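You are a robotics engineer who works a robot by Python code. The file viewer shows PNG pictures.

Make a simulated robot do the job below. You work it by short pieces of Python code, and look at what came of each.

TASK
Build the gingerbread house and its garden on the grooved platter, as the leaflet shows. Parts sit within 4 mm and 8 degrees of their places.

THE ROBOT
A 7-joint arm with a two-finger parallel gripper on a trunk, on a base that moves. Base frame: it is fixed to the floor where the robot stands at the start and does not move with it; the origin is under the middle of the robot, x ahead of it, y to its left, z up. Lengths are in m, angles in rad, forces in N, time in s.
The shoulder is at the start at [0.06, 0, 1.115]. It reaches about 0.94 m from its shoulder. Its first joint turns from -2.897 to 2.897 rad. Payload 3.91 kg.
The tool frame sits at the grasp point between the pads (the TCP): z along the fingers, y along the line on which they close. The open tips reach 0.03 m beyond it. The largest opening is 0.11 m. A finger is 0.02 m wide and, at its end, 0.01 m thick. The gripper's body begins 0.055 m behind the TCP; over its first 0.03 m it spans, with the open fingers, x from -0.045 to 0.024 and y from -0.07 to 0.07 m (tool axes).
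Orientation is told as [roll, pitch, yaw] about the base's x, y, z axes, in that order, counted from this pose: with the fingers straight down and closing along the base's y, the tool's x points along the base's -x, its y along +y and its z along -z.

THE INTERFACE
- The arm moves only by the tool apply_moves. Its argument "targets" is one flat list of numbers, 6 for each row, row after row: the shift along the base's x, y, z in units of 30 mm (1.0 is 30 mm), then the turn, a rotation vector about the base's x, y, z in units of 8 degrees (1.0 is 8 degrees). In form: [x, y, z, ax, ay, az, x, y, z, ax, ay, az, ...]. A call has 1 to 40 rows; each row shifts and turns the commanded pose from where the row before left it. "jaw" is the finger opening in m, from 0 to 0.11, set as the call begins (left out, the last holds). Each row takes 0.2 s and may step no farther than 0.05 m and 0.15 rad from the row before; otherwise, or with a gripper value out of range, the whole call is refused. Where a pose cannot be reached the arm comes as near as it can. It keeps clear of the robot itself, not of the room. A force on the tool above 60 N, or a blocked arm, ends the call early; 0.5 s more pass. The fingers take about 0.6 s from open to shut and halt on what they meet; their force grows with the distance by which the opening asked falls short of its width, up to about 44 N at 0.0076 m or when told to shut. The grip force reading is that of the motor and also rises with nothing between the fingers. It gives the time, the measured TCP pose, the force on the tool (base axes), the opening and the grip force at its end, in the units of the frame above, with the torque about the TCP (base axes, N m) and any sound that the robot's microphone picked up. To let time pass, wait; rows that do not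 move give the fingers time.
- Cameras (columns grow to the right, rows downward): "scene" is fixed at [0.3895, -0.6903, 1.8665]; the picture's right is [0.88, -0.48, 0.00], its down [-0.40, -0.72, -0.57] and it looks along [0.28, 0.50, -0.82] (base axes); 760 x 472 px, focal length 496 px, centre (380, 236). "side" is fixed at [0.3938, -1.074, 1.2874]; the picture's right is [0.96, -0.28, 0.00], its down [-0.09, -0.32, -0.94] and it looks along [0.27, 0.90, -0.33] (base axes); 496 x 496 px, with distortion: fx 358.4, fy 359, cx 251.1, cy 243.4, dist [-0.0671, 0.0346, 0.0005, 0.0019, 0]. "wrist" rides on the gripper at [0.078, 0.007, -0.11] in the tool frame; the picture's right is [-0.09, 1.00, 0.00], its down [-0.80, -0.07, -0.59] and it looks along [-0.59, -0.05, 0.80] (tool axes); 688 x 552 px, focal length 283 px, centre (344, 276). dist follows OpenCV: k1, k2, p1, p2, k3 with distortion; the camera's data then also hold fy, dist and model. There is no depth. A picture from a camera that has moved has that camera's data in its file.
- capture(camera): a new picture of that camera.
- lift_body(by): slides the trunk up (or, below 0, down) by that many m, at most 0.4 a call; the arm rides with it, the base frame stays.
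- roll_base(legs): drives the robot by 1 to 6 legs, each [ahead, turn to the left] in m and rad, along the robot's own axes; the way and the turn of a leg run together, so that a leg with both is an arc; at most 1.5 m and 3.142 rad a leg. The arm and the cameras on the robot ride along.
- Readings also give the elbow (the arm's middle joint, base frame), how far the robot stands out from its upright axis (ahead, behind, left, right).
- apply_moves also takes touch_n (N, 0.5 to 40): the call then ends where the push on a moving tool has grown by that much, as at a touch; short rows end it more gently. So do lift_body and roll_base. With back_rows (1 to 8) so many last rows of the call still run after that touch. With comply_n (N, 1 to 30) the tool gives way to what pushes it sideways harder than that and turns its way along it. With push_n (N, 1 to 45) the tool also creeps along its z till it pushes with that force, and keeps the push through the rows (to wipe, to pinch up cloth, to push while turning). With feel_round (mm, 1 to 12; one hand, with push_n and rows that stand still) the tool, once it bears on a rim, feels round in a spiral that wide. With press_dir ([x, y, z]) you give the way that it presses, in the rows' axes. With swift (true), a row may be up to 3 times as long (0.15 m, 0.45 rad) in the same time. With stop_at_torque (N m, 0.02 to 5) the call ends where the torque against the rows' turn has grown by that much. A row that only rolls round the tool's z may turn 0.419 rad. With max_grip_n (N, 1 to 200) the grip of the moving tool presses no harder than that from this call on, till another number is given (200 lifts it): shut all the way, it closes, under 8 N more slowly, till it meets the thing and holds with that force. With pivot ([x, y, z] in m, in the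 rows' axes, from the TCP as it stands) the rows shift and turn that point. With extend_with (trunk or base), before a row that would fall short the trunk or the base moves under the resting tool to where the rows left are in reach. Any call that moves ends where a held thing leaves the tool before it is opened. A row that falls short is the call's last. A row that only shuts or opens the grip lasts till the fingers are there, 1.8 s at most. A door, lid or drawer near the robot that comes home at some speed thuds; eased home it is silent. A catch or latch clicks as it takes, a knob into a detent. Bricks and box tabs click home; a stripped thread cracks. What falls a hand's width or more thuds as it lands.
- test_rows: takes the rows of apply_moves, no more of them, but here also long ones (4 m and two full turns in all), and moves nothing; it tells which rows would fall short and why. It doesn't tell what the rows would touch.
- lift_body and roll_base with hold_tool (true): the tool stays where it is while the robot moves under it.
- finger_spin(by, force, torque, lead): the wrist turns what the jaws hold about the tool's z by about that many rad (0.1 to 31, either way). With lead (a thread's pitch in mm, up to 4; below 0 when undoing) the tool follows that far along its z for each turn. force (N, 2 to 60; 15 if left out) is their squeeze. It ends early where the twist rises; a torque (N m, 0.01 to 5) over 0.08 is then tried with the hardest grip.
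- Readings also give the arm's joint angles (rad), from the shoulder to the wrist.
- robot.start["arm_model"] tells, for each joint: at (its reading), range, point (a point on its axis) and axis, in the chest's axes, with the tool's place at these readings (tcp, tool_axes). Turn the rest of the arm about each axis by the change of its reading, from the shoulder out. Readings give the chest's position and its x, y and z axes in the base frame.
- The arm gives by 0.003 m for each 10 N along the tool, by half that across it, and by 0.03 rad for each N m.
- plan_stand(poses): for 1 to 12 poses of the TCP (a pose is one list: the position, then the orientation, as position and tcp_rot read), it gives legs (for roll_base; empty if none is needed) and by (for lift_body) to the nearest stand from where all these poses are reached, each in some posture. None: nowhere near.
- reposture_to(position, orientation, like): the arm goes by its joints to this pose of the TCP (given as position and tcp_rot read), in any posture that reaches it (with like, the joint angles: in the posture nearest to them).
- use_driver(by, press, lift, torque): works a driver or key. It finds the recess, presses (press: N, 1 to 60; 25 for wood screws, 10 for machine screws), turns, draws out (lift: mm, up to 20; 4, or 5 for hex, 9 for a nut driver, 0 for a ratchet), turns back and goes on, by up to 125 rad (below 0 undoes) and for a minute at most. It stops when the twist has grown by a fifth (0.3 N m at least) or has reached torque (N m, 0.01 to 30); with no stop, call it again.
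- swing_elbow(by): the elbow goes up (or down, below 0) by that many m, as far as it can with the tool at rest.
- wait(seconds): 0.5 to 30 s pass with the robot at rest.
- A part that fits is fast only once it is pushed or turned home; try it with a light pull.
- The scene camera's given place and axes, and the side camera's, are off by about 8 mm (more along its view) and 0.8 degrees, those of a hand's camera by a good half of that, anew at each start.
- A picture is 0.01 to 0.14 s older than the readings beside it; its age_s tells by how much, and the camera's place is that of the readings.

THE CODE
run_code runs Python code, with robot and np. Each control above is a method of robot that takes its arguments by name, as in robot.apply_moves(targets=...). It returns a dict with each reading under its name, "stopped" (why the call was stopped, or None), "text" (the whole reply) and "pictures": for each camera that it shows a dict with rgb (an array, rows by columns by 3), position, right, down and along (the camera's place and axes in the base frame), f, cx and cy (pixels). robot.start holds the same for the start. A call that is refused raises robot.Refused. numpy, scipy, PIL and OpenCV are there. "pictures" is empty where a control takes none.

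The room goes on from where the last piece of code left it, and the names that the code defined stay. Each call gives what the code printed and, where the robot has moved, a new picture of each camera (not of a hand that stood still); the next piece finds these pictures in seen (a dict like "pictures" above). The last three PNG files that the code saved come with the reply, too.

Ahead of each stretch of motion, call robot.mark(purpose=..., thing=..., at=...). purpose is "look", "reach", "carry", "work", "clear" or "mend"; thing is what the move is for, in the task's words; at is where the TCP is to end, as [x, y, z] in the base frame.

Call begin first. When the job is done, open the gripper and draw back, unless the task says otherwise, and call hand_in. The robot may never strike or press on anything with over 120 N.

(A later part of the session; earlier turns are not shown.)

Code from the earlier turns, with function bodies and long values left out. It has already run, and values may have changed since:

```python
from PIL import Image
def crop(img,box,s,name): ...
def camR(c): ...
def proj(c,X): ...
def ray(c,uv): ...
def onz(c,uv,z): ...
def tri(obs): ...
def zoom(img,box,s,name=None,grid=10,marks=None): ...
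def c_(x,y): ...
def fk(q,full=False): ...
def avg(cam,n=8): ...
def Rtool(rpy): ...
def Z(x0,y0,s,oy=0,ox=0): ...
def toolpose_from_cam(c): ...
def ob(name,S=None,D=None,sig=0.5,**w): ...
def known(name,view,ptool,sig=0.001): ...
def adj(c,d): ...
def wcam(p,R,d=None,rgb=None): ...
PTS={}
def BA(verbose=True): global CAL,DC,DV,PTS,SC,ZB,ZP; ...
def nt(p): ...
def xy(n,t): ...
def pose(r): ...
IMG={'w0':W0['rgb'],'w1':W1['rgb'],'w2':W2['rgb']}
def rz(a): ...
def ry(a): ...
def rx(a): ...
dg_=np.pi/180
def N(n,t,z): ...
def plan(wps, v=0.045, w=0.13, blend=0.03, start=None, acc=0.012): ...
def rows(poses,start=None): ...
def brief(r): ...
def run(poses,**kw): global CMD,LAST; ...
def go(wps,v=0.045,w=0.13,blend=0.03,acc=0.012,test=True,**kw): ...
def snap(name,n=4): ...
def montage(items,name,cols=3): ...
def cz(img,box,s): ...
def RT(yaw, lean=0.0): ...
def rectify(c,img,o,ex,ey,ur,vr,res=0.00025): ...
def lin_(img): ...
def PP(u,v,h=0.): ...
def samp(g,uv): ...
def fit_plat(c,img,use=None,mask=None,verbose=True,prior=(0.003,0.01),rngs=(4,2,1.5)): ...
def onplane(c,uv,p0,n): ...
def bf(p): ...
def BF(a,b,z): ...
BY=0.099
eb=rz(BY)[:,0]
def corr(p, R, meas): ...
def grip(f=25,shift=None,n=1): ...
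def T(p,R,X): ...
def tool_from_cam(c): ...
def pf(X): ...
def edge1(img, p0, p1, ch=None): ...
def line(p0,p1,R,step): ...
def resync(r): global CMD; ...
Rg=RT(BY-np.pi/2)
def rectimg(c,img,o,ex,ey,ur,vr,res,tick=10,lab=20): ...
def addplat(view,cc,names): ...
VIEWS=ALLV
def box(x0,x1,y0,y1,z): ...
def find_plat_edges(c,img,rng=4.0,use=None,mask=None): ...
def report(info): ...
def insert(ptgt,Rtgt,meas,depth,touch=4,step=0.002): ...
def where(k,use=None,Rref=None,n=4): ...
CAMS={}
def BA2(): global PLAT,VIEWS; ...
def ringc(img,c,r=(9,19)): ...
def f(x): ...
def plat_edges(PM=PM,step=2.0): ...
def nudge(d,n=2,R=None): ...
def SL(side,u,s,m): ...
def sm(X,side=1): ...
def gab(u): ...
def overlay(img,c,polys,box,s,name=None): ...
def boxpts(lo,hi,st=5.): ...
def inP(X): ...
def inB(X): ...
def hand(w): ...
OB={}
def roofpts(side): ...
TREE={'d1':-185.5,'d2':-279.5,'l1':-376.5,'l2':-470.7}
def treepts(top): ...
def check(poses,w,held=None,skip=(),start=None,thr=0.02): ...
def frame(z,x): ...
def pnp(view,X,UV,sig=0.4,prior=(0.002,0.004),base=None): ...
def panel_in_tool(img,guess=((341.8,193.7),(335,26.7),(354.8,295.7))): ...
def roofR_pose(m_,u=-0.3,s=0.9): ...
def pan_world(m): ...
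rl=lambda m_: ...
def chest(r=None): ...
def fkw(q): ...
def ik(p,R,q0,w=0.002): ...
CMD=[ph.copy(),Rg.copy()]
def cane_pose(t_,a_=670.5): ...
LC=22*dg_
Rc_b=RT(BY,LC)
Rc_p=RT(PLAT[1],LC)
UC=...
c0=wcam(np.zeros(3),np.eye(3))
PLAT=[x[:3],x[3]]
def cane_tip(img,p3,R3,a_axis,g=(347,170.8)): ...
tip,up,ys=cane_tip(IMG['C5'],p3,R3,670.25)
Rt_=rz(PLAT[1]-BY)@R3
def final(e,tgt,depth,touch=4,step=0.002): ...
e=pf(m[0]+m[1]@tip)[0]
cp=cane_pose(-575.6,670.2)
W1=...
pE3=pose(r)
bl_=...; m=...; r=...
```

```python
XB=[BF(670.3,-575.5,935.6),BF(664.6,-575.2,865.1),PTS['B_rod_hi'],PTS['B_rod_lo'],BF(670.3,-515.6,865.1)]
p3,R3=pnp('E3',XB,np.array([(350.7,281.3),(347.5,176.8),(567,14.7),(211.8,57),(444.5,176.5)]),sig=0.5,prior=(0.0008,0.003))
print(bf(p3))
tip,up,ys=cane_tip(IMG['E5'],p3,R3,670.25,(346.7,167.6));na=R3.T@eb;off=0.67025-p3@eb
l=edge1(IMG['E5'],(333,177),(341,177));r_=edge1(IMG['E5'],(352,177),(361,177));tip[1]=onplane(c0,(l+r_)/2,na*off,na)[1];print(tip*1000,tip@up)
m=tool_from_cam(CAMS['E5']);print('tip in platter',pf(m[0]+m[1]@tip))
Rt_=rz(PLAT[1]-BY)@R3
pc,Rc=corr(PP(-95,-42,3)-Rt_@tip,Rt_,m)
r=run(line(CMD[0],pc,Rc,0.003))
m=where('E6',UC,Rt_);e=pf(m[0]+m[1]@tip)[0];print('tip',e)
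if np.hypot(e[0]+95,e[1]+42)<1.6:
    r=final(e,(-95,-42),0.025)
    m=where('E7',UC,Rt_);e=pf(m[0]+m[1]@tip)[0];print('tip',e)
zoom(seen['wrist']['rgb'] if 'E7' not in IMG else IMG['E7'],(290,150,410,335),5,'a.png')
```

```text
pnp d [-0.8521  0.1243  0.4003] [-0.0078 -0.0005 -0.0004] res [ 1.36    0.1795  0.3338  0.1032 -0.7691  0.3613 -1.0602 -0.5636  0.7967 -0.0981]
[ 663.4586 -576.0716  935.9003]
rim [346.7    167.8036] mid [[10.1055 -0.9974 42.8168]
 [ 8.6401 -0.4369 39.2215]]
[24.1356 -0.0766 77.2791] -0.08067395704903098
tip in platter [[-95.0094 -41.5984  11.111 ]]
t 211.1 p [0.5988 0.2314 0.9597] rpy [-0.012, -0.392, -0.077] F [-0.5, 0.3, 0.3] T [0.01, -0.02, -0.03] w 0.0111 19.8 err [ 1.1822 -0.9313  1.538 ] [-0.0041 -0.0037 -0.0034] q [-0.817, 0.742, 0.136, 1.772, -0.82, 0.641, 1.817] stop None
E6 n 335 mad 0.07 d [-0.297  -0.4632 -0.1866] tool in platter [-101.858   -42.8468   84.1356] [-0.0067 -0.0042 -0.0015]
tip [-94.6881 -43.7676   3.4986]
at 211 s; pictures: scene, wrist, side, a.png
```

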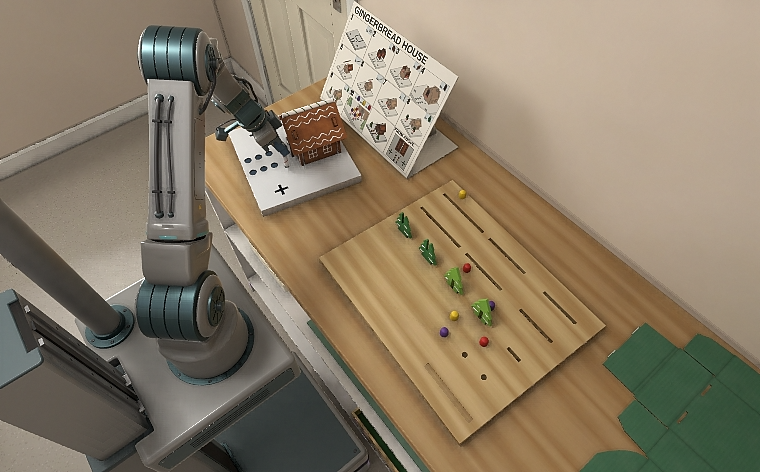

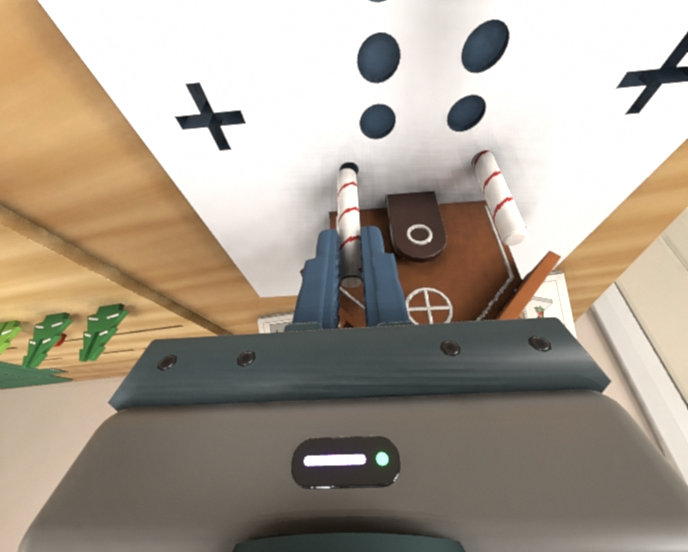

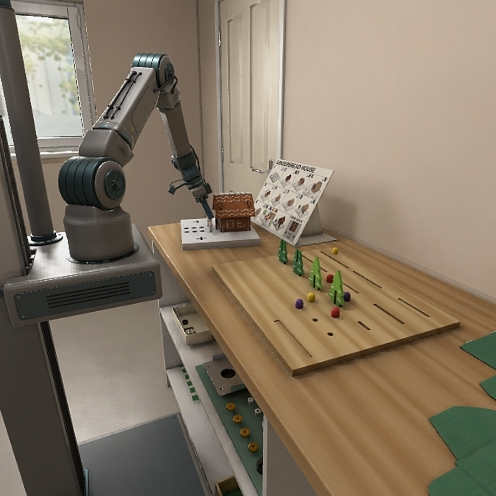

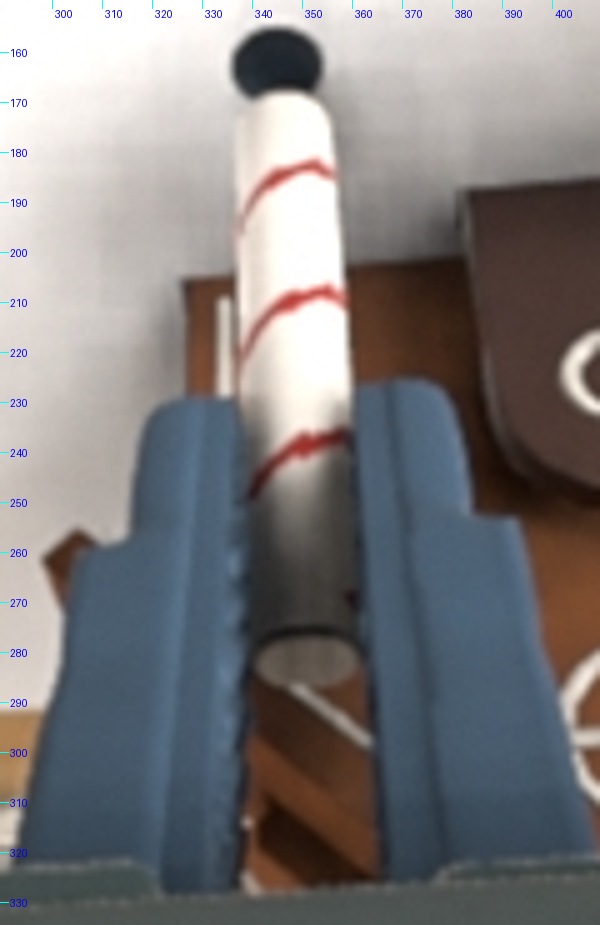

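```python
r=final(e,(-95,-42.1),0.025)
m=where('E7',UC,Rt_);e=pf(m[0]+m[1]@tip)[0];print('tip',e)
zoom(IMG['E7'],(290,150,410,335),5,'a.png')
```

```text
t 212.9 p [0.5973 0.235  0.9539] rpy [-0.014, -0.392, -0.074] F [1.4, 0.0, -0.5] T [-0.01, -0.05, 0.0] w 0.0111 20.0 err [0. 0. 0.] [0. 0. 0.] q [-0.826, 0.754, 0.131, 1.765, -0.822, 0.637, 1.826] stop stopped in row 6: the force on the tool changed by as much as was asked; the commanded pose now lies on the row's line, as far along as the tool got
   ["stopped in row 6: the force on the tool changed by as much as was asked; the commanded pose now lies on the row's line, as far along as the tool got"]
E7 n 330 mad 0.08 d [-0.028  -1.4397  0.2528] tool in platter [-103.2607  -40.5133   78.847 ] [-0.0076 -0.0048 -0.0015]
tip [-96.0352 -41.4994  -1.7843]
at 213 s; pictures: scene, wrist, side, a.png
```

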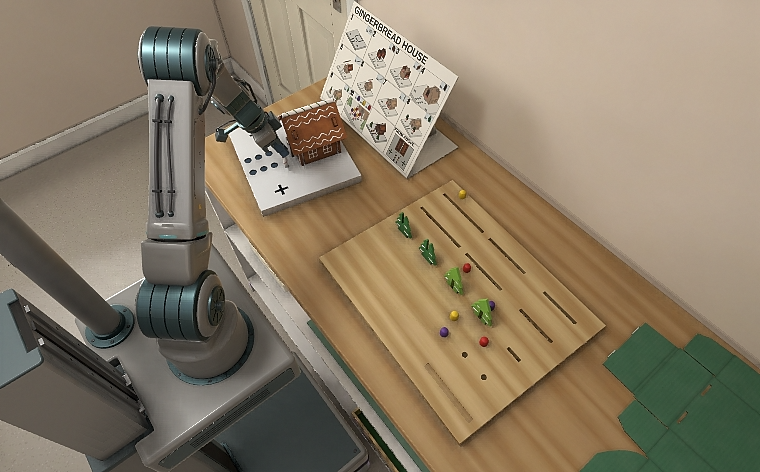

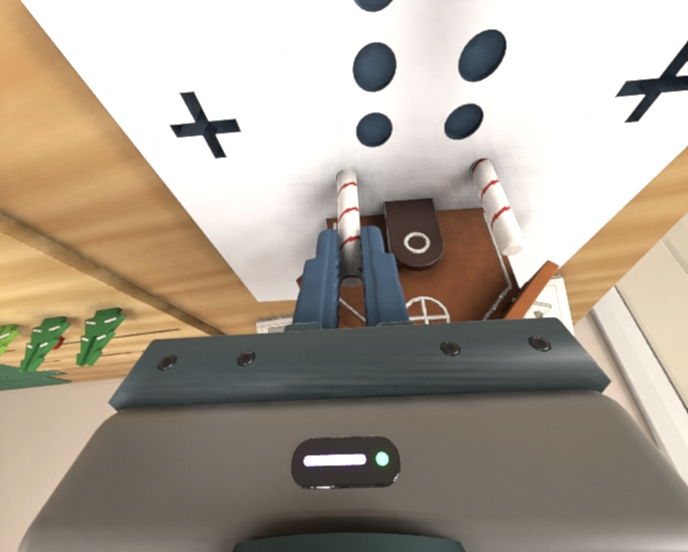

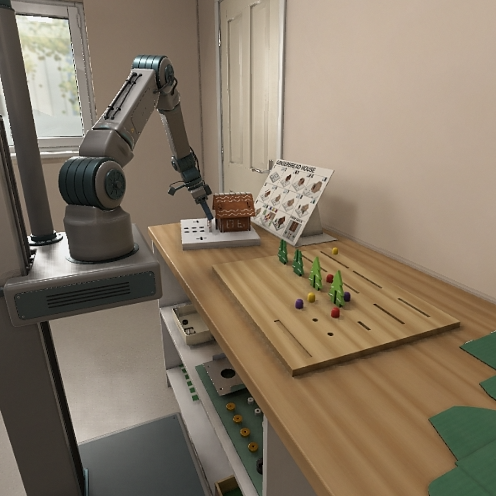

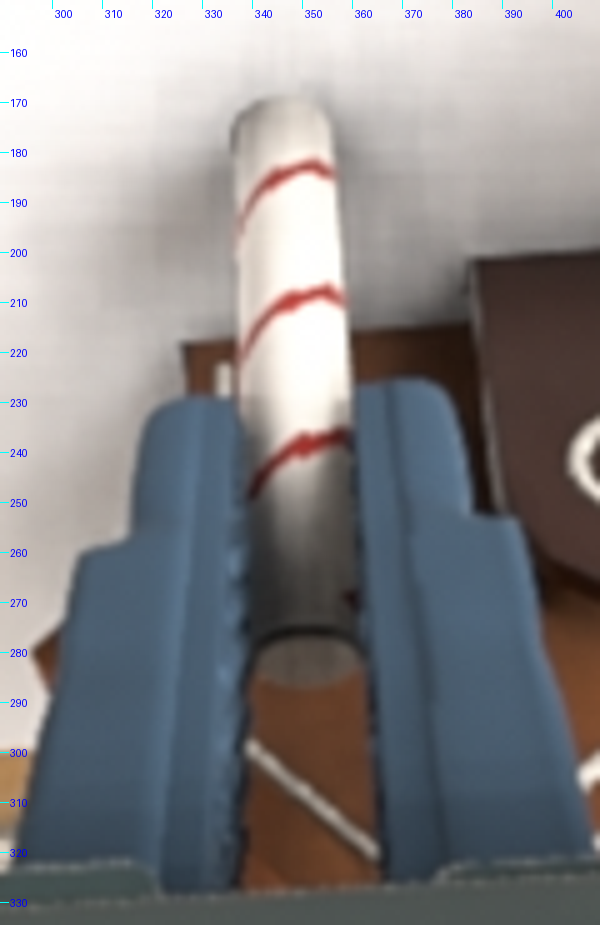

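```python
r=final(e,(-94.9,-42.0),0.019)
m=where('E8',UC,Rt_);e=pf(m[0]+m[1]@tip)[0];print('tip',e)
```

```text
t 215.5 p [0.5977 0.2333 0.9397] rpy [-0.011, -0.39, -0.076] F [-1.8, 0.8, 0.7] T [0.05, 0.13, 0.02] w 0.0111 19.4 err [0. 0. 0.] [0. 0. 0.] q [-0.833, 0.782, 0.115, 1.763, -0.834, 0.607, 1.841] stop stopped in row 11: the force on the tool changed by as much as was asked; the commanded pose now lies on the row's line, as far along as the tool got
   ["stopped in row 11: the force on the tool changed by as much as was asked; the commanded pose now lies on the row's line, as far along as the tool got"]
E8 n 326 mad 0.08 d [ 0.956  -0.4392  0.0405] tool in platter [-101.9091  -40.9601   64.286 ] [-0.0056 -0.0016 -0.0005]
tip [-94.9539 -41.7997 -16.3708]
at 215 s; pictures: scene, wrist, side
```

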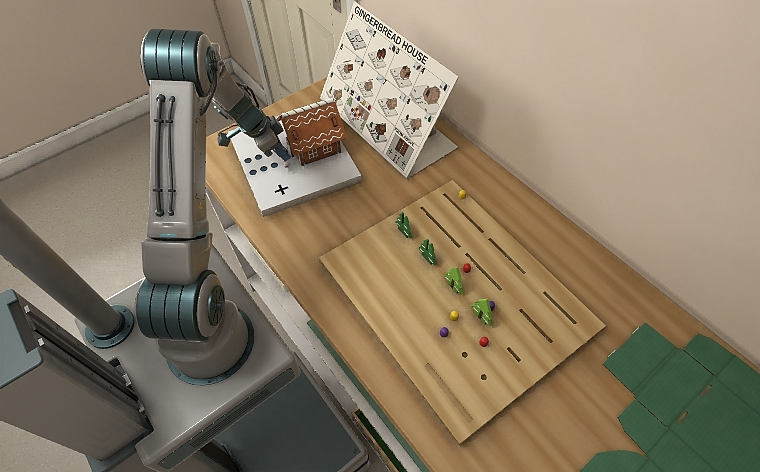

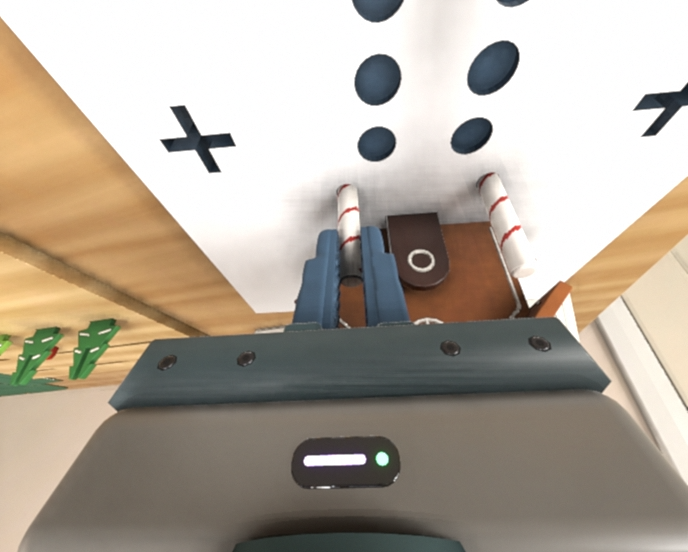

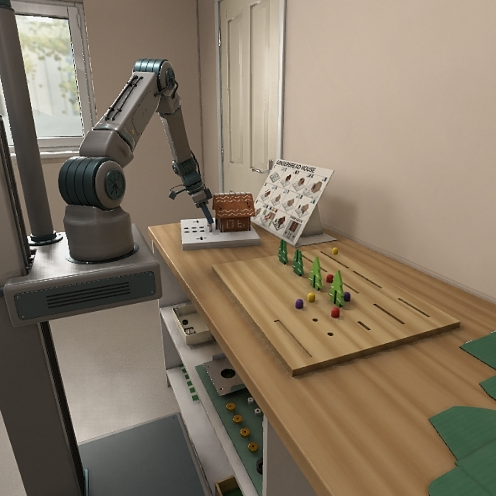

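```python
robot.mark(purpose="clear",thing="second candy cane",at=list(CMD[0]-CMD[1][:,2]*0.06))
r=run([(CMD[0],CMD[1])]*2,jaw=0.026)
OB['caneR']=inP(boxpts((-100.5,-47.5,0),(-89.5,-36.5,64),4))
tp_=BF(755.5,TREE['d1'],923)
W1=[(CMD[0]-CMD[1][:,2]*0.06,CMD[1]),(PP(-110,-190,140),RT(-0.7,10*dg_)),(tp_+[0,0,0.075],Rg),(tp_+[0,0,0.055],Rg)]
bl_=[0.025,0.08,0.01]
check(plan(W1,blend=bl_,acc=0.009),26)
robot.mark(purpose="reach",thing="first dark tree half",at=list(tp_))
r=go(W1,blend=bl_,acc=0.009)
snap('T1',5);zoom(IMG['T1'],(280,100,430,335),5,'a.png');print(bf(pose(r)[0]))
```

```text
t 216.2 p [0.6    0.2318 0.939 ] rpy [-0.011, -0.39, -0.076] F [-0.3, 0.7, 0.3] T [0.03, -0.01, -0.01] w 0.0257 0.1 err [ 2.3 -1.5 -0.7] [0. 0. 0.] q [-0.831, 0.784, 0.115, 1.763, -0.834, 0.607, 1.84] stop None
   ['mean force: [-0.24, 0.35, 0.3]']
clearances <20mm: {'door': (np.float64(11.9), 'row 1/18', array([-10.,  23.,  30.])), 'd1': (np.float64(14.2), 'row 18/18', array([ 2., 13., 30.])), 'roofR': (np.float64(14.5), 'row 1/18', array([-11., -29.,  10.])), 'rod': (np.float64(11.7), 'row 1/18', array([-57.,  25., -62.])), 'caneR': (np.float64(6.4), 'row 2/18', array([ -2., -13.,  22.]))}
t 220.1 p [ 0.7707 -0.1114  0.979 ] rpy [0.002, 0.001, -1.477] F [-0.5, -0.4, 0.3] T [-0.01, 0.01, -0.02] w 0.0257 0.2 err [ 0.5648 -1.4807  1.    ] [ 0.0012 -0.0019 -0.0052] q [-0.012, 0.653, 0.058, 1.815, -0.054, 0.674, 1.731] stop None
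[ 755.9157 -187.0293  979.    ]
at 220 s; pictures: scene, wrist, side, a.png
```

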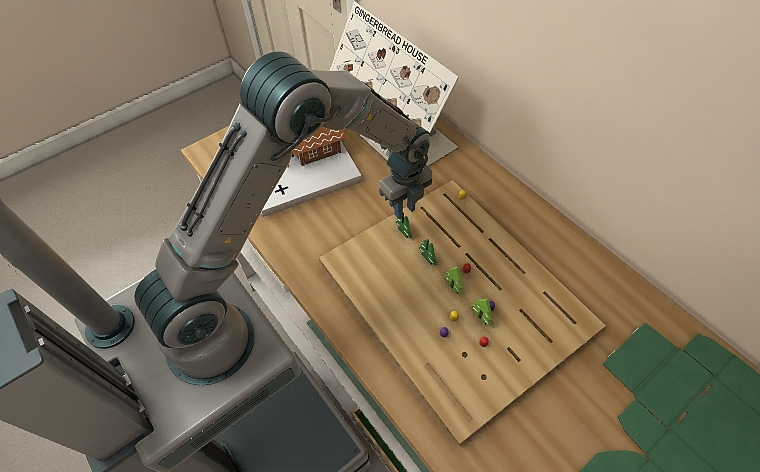

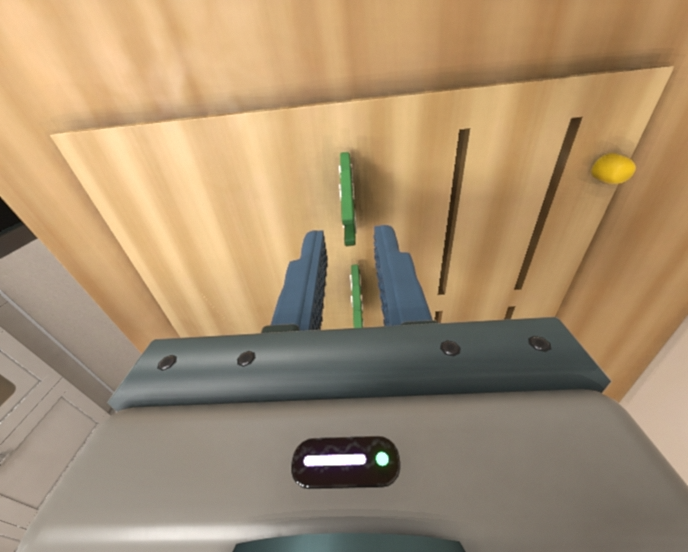

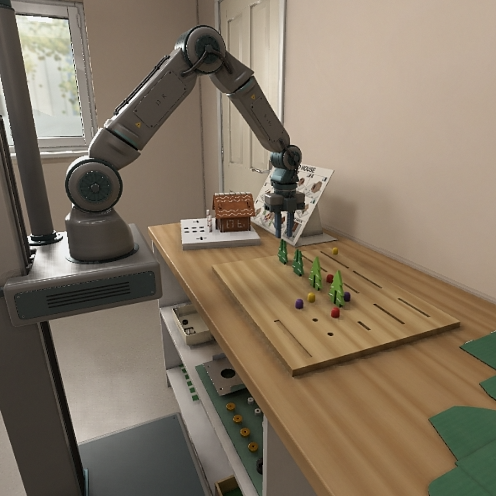

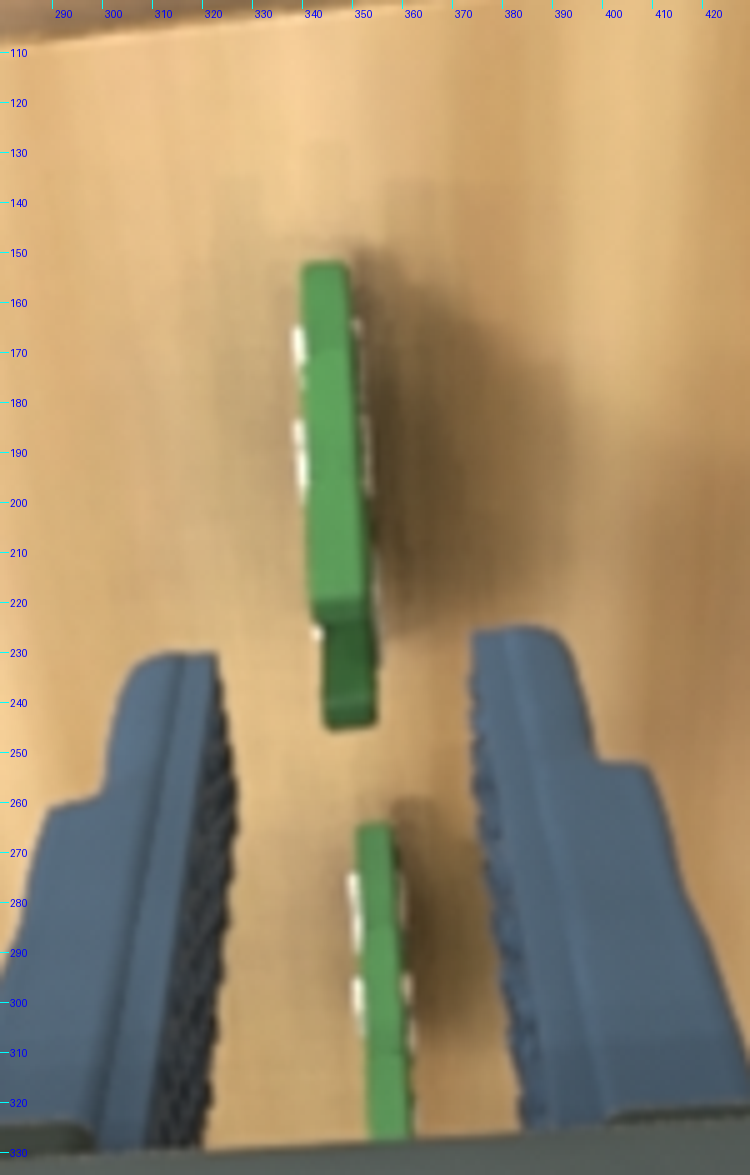

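```python
import inspect
print(CMD, bf(CMD[0]), list(OB.keys()))
```

```text
[array([ 0.7701, -0.1099,  0.978 ]), array([[-0.0988,  0.9951,  0.    ],
       [ 0.9951,  0.0988,  0.    ],
       [ 0.    ,  0.    , -1.    ]])] [ 755.5 -185.5  978. ] ['house', 'door', 'platter', 'roofL', 'board', 'd1', 'd2', 'l1', 'l2', 'red2', 'purple2', 'red1', 'yellow1', 'purple1', 'yellow2', 'leaflet', 'roofR', 'rod', 'caneL', 'caneR']
at 220 s; pictures: none, as the robot has not moved
```

```python
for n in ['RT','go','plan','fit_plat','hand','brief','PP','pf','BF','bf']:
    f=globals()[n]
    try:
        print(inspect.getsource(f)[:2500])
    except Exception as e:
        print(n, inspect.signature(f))
Image.fromarray(IMG['T1']).save('a.png')
s=avg('scene');zoom(s['rgb'],(300,40,700,330),3,'b.png',grid=0)
```

```text
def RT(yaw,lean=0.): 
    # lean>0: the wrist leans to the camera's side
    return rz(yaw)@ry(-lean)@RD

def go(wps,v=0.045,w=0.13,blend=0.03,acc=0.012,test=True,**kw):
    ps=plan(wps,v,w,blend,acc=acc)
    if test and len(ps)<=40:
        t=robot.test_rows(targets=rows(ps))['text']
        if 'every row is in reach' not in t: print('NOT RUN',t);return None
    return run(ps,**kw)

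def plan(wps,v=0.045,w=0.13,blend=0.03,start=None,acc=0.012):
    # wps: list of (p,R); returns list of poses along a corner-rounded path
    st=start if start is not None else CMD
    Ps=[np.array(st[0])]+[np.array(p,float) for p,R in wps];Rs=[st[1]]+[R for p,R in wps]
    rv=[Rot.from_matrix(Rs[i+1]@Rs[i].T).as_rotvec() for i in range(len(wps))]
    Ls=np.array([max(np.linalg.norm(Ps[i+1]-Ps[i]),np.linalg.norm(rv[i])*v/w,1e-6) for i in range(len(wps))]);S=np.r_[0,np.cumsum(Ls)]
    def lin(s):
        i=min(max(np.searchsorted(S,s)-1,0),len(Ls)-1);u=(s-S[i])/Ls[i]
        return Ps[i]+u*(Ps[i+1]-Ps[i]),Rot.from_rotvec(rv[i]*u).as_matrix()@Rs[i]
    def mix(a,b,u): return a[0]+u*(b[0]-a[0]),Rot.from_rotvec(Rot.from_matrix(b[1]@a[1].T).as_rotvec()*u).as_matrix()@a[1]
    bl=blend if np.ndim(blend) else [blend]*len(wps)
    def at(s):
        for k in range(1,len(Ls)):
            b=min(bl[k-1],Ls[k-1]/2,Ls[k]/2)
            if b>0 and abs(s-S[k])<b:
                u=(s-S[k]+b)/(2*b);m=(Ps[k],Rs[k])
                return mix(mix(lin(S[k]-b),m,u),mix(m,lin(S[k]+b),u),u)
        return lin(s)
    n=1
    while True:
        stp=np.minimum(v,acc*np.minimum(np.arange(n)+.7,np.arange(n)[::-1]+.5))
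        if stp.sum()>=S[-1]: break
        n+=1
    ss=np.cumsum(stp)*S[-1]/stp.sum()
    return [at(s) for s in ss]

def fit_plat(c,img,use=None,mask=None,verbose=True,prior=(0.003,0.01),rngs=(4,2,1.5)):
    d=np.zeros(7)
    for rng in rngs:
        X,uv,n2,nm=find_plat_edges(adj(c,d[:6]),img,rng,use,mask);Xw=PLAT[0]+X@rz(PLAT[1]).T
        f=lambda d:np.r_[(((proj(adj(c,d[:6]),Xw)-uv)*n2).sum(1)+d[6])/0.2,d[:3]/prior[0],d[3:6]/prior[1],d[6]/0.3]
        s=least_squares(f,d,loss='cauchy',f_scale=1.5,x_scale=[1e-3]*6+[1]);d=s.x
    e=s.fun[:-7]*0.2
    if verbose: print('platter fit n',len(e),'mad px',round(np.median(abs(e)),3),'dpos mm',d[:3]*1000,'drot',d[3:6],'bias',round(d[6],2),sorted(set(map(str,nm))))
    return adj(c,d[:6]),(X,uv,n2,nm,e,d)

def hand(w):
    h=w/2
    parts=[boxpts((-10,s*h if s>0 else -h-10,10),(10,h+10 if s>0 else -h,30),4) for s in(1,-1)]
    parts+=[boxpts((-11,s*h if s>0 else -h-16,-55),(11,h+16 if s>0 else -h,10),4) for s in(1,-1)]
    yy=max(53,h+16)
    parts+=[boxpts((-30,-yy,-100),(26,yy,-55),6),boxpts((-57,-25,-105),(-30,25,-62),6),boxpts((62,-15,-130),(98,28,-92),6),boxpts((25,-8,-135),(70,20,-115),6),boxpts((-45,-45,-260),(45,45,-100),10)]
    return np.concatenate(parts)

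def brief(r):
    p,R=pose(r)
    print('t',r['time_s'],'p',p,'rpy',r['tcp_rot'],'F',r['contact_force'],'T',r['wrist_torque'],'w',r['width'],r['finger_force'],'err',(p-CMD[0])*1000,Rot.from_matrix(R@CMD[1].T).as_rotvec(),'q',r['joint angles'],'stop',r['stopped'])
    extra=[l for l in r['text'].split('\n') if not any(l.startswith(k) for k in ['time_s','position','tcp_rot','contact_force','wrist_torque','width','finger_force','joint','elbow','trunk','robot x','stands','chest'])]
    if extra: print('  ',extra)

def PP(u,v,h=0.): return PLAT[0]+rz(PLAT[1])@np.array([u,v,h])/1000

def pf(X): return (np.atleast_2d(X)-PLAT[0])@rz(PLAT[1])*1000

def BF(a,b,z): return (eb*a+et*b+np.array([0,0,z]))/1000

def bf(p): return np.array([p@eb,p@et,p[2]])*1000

at 220 s; pictures: a.png, b.png
```

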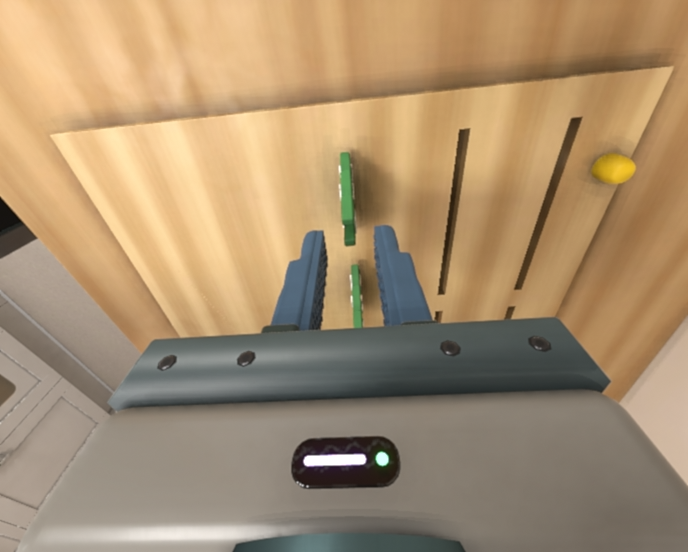

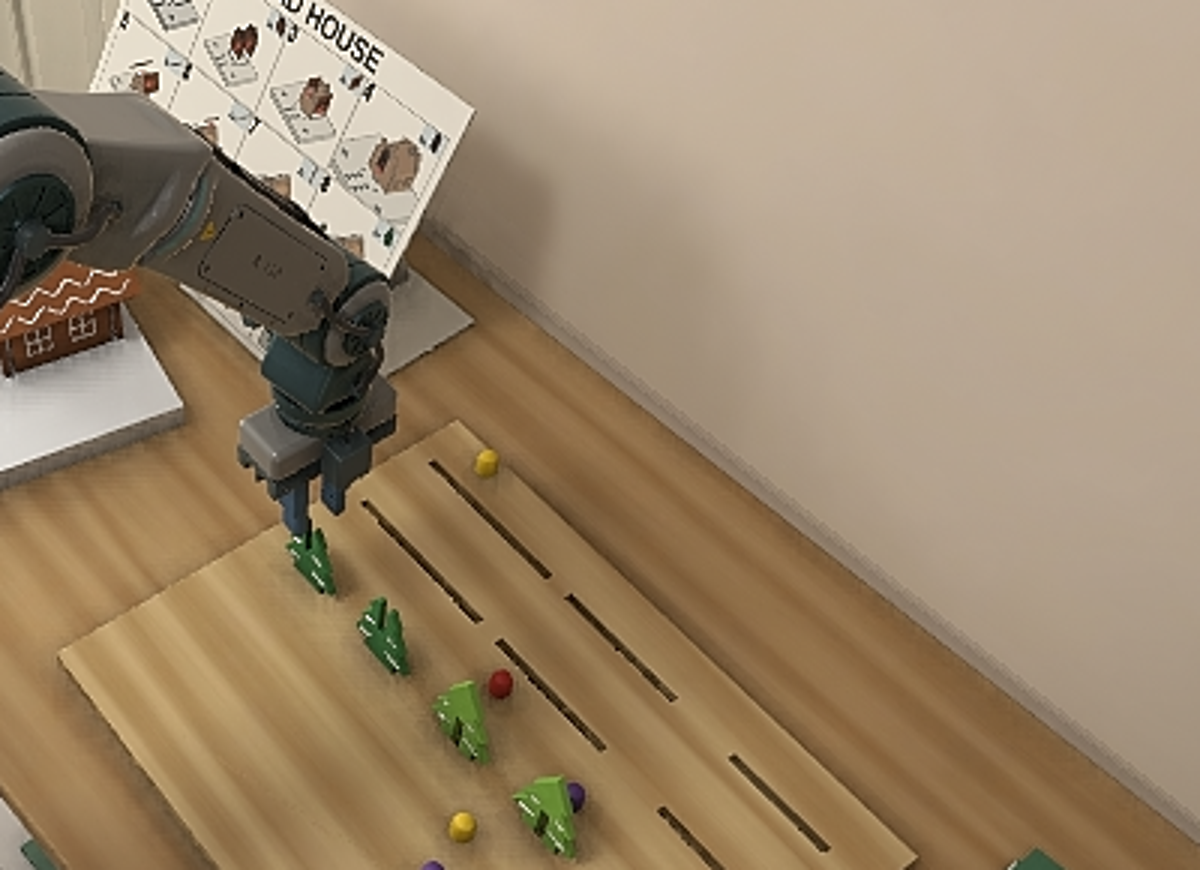

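```python
c=wcam(*VIEWS['T1'])
print(bf(VIEWS['T1'][0]))
for nm,uv,z in [('crown',(344.3,151.7),.877),('nearprong out',(347,219),.937),('nearprong in',(347,223.5),.937),('far in',(349.3,239),.937),('far out',(349.3,245),.937),('d2 crown',(354.3,264),.877)]:
    print(nm,bf(onz(c,uv,z)))
zoom(IMG['T1'],(310,135,390,335),6,'a.png')
```

```text
[ 755.9157 -187.0293  979.    ]
crown [ 755.5583 -154.8662  877.    ]
nearprong out [ 755.3441 -177.7765  937.    ]
nearprong in [ 755.0934 -180.6014  937.    ]
far in [ 755.5715 -190.9204  937.    ]
far out [ 755.2232 -195.0723  937.    ]
d2 crown [ 755.5957 -249.8669  877.    ]
at 220 s; pictures: a.png
```

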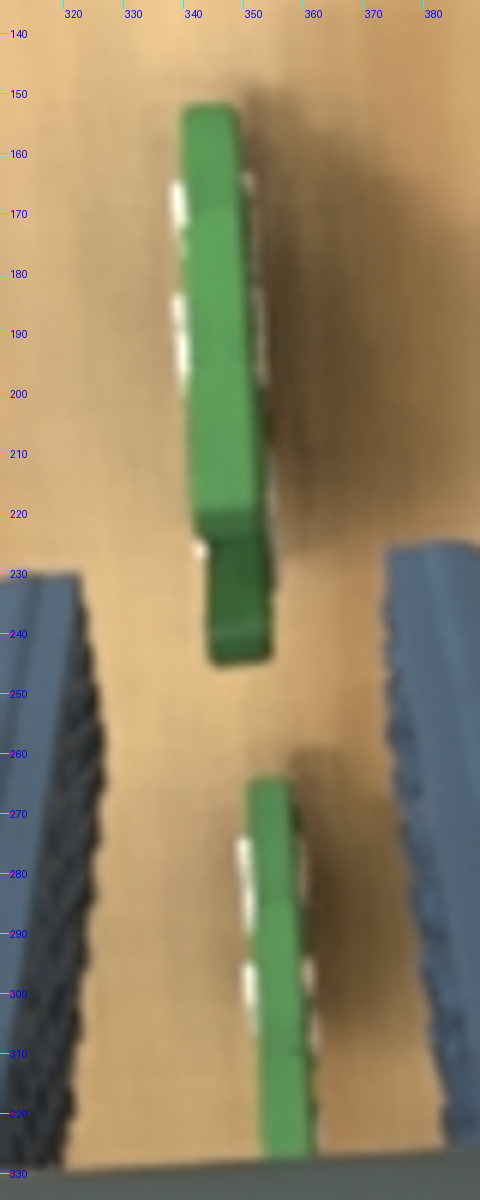

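```python
pg=BF(755.3,-185.3,922.5)
robot.mark(purpose='reach',thing='first dark tree half',at=list(map(float,pg)))
check(plan([(pg,Rg)]),26,skip=['d1'])
r=go([(pg,Rg)],v=0.02,acc=0.008)
snap('T1b');print(bf(VIEWS['T1b'][0]))
r=grip(25)
snap('T1c');print(bf(VIEWS['T1c'][0]))
montage([zoom(IMG[k],(290,130,410,335),4) for k in('T1b','T1c')],'a.png',2)
```

```text
clearances <20mm: {}
t 221.6 p [ 0.7719 -0.1107  0.9224] rpy [0.002, -0.001, -1.475] F [-0.8, 0.5, 0.4] T [0.0, 0.01, -0.01] w 0.0257 0.0 err [ 1.9836 -0.9599 -0.1   ] [-0.0008 -0.0021 -0.0032] q [-0.009, 0.763, 0.065, 1.813, -0.082, 0.565, 1.754] stop None
[ 757.179  -186.4513  922.4   ]
t 222.7 p [ 0.7705 -0.1103  0.9226] rpy [-0.001, -0.001, -1.473] F [-1.6, 0.1, 0.3] T [-0.03, 0.05, 0.0] w 0.0065 37.8 err [ 0.5836 -0.5599  0.1   ] [-0.0011  0.0009 -0.0012] q [-0.009, 0.764, 0.065, 1.812, -0.082, 0.569, 1.754] stop None
   ['mean force: [-0.36, -0.14, 0.0]']
[ 755.8254 -185.9149  922.6   ]
at 223 s; pictures: scene, wrist, side, a.png
```

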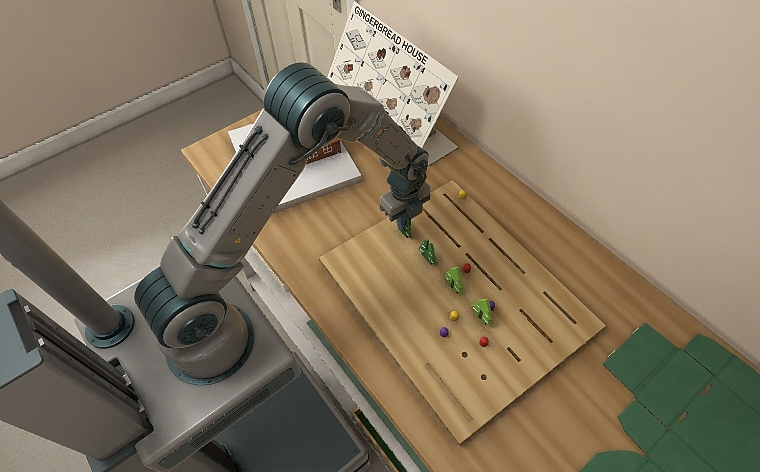

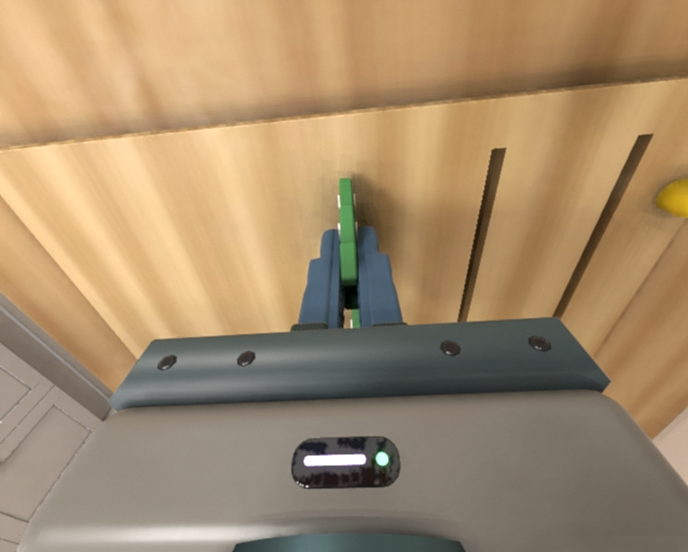

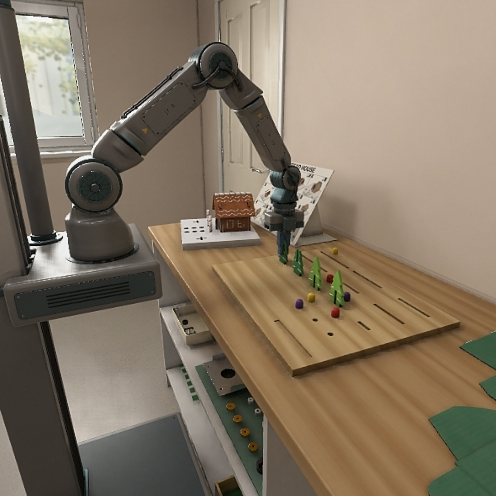

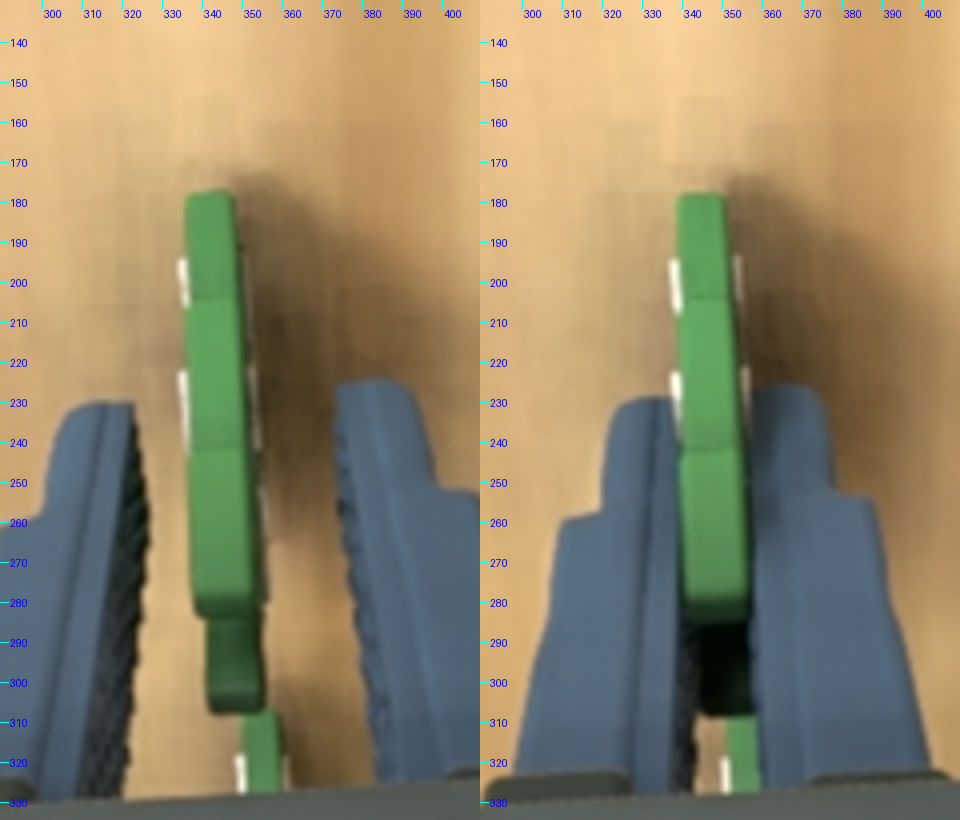

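```python
def tz(uv,z): return onz(c0,uv,z/1000)*1000
for nm,uv,z in [('crown',(345.0,177.6),45.6),('near out',(348.6,279.3),-14.4),('near in',(348.6,285),-14.4),('far in',(349.8,303.5),-14.4),('far out',(350,308),-14.4)]:
    print(nm,tz(uv,z))
# triangulate with T1
c1=wcam(*VIEWS['T1']);c2=wcam(*VIEWS['T1b'])
for nm,u1,u2 in [('crown',(344.3,151.7),(341.8,177.0)),('near out',(347,219),(345,278.5)),('near in',(347,223.8),(345,284)),('far in',(349.3,239.5),(348,303)),('far out',(349.3,245),(348.3,307.5))]:
    X,e=tri([(c1,u1),(c2,u2)]);print(nm,bf(X),e)
g=treepts(81);held=np.c_[g[:,1],g[:,0],66.5-g[:,2]]
RpD=RT(PLAT[1]-np.pi/2)
print(pf(CMD[0]))
p0=CMD[0].copy()
wps=[(p0+[0,0,0.045],Rg),(PP(-150,-115,150),RpD),(PP(-150,60,155),RpD),(PP(-135,115,125),RpD),(PP(-135,115,85),RpD)]
ps=plan(wps,blend=[0.025,0.06,0.04,0.02,0]);print(len(ps));check(ps,7,held=held,skip=['d1','board'],thr=0.03)
print(robot.test_rows(targets=rows(ps))['text'])
```

```text
crown [31.7142  0.091  45.6   ]
near out [  8.3293  -0.0687 -14.4   ]
near in [  5.3031  -0.3111 -14.4   ]
far in [ -5.232   -0.6178 -14.4   ]
far out [ -7.9592  -0.7387 -14.4   ]
crown [ 755.3964 -156.6134  869.2725] [0.0001, 0.0001]
near out [ 755.4228 -178.458   935.5732] [0.0001, 0.0001]
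near in [ 755.1342 -181.6642  935.238 ] [0.0001, 0.0001]
far in [ 755.6229 -191.5308  936.5343] [0.0001, 0.0001]
far out [ 755.2343 -197.2075  933.3514] [0.0002, 0.0002]
[[  96.2496 -369.0383   47.1991]]
19
clearances <30mm: {'platter': (np.float64(18.6), 'row 19/19', array([-10.,   0.,  66.]))}
every row is in reach
at 223 s; pictures: scene, wrist, side
```

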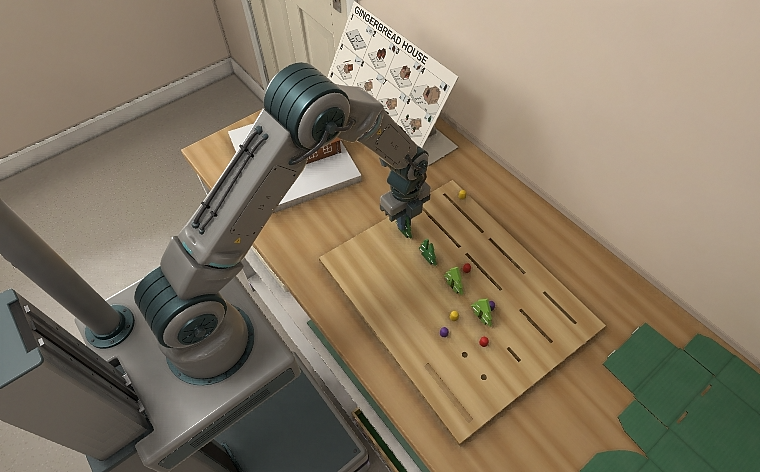

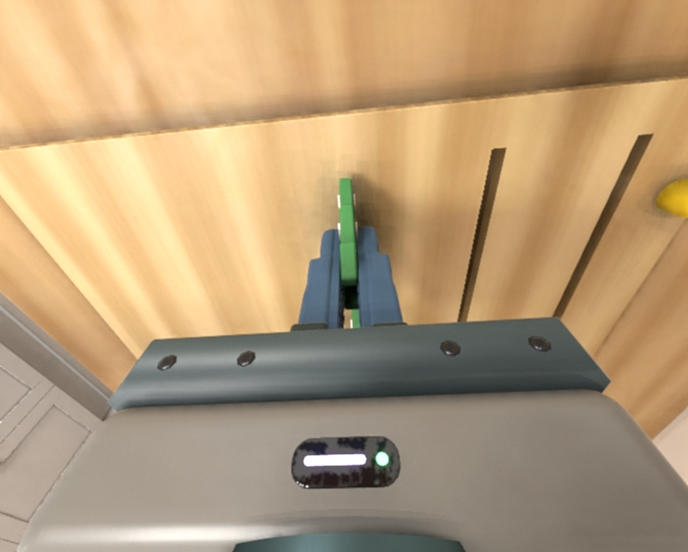

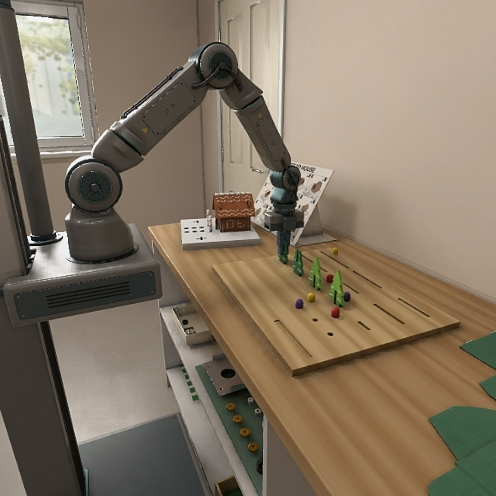

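```python
robot.mark(purpose='carry',thing='first dark tree half to the left cross slot',at=list(map(float,PP(-135,115,51))))
wps=[(p0+[0,0,0.045],Rg),(PP(-150,-115,150),RpD),(PP(-145,60,150),RpD),(PP(-135,115,120),RpD),(PP(-135,115,80),RpD)]
ps=plan(wps,blend=[0.025,0.06,0.04,0.02,0]);check(ps,7,held=held,skip=['d1','board'],thr=0.03)
r=go(wps,blend=[0.025,0.06,0.04,0.02,0])
del OB['d1']
m=where('T1h',use=['xL','eL','eF','eB','cL'],Rref=RpD)
Image.fromarray(IMG['T1h']).resize((1376,1104),Image.BICUBIC).save('a.png')
```

```text
clearances <30mm: {'platter': (np.float64(13.6), 'row 19/19', array([-10.,   0.,  66.]))}
t 227.2 p [0.5788 0.3893 0.9562] rpy [0.003, 0.003, -1.654] F [0.1, 0.1, 0.0] T [0.02, -0.05, -0.01] w 0.0064 38.2 err [ 0.733  -1.9223  0.8991] [ 0.0027 -0.0032 -0.0033] q [-0.937, 1.094, 0.024, 0.969, -0.026, 1.075, 2.772] stop None
T1h n 144 mad 0.08 d [-4.0486 -4.596  -3.7099] tool in platter [-135.3654  108.6701   76.7871] [ 0.0052 -0.0241 -0.0011]
at 227 s; pictures: scene, wrist, side, a.png
```

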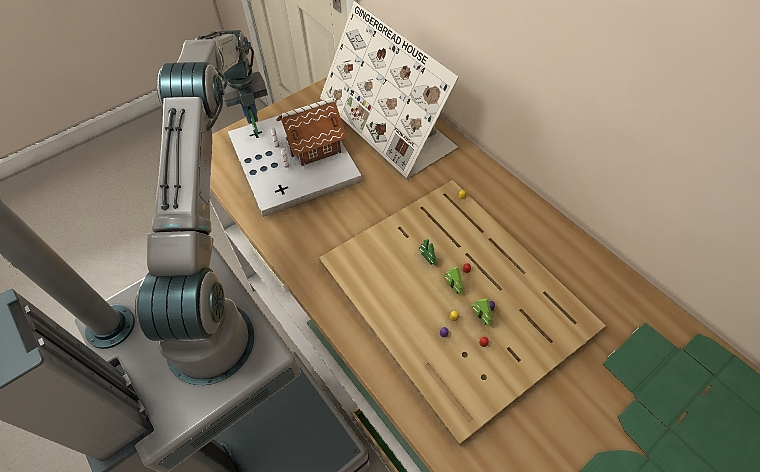

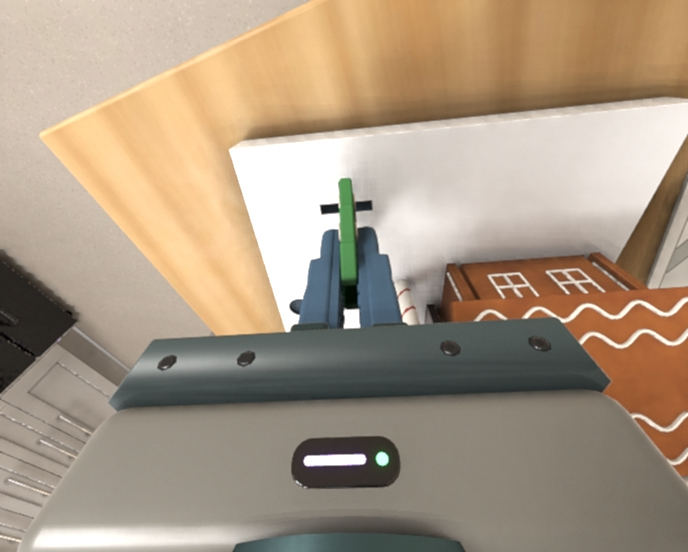

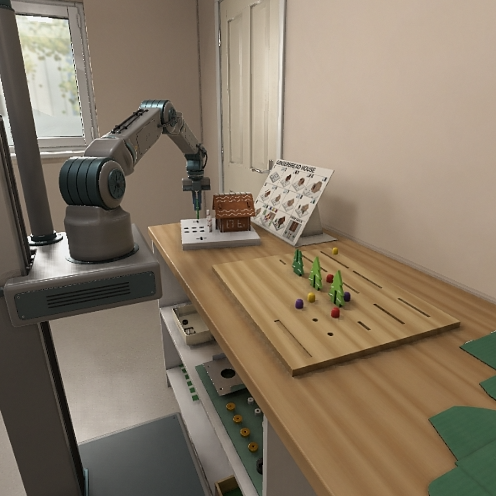

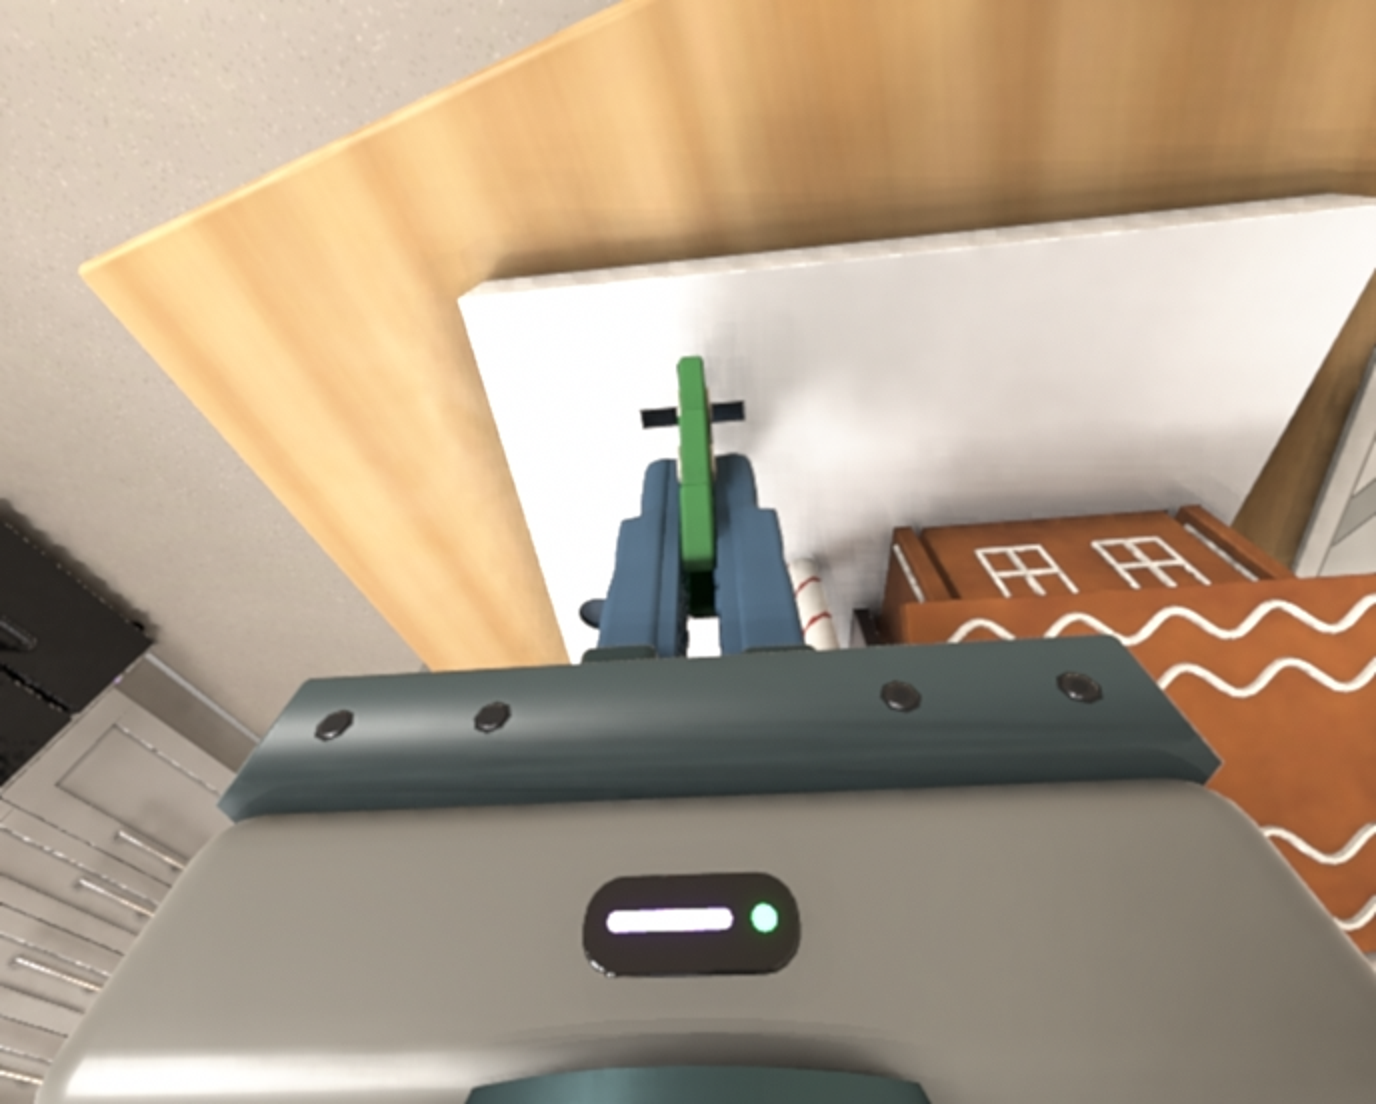

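```python
X,Nn,nm=plat_edges()
def showfit(k,c,box,s):
    uv=proj(c,inP(X*1000));return zoom(IMG[k],box,s,marks=uv[::2])
montage([showfit('T1h',wcam(*VIEWS['T1h']),(215,110,445,330),4),showfit('T1h',CAMS['T1h'],(215,110,445,330),4)],'a.png',2)
cc,info=fit_plat(wcam(*VIEWS['T1h']),IMG['T1h'],use=['xL','eL','eF','eB','cL'],rngs=(5,2,1.5))
zoom(IMG['T1h'],(215,80,688,330),3,'b.png',marks=info[1])
```

```text
platter fit n 144 mad px 0.079 dpos mm [-4.0486 -4.596  -3.7099] drot [ 0.0024 -0.0209  0.0022] bias 0.91 ['eB', 'eF', 'eL', 'xL']
at 227 s; pictures: a.png, b.png
```

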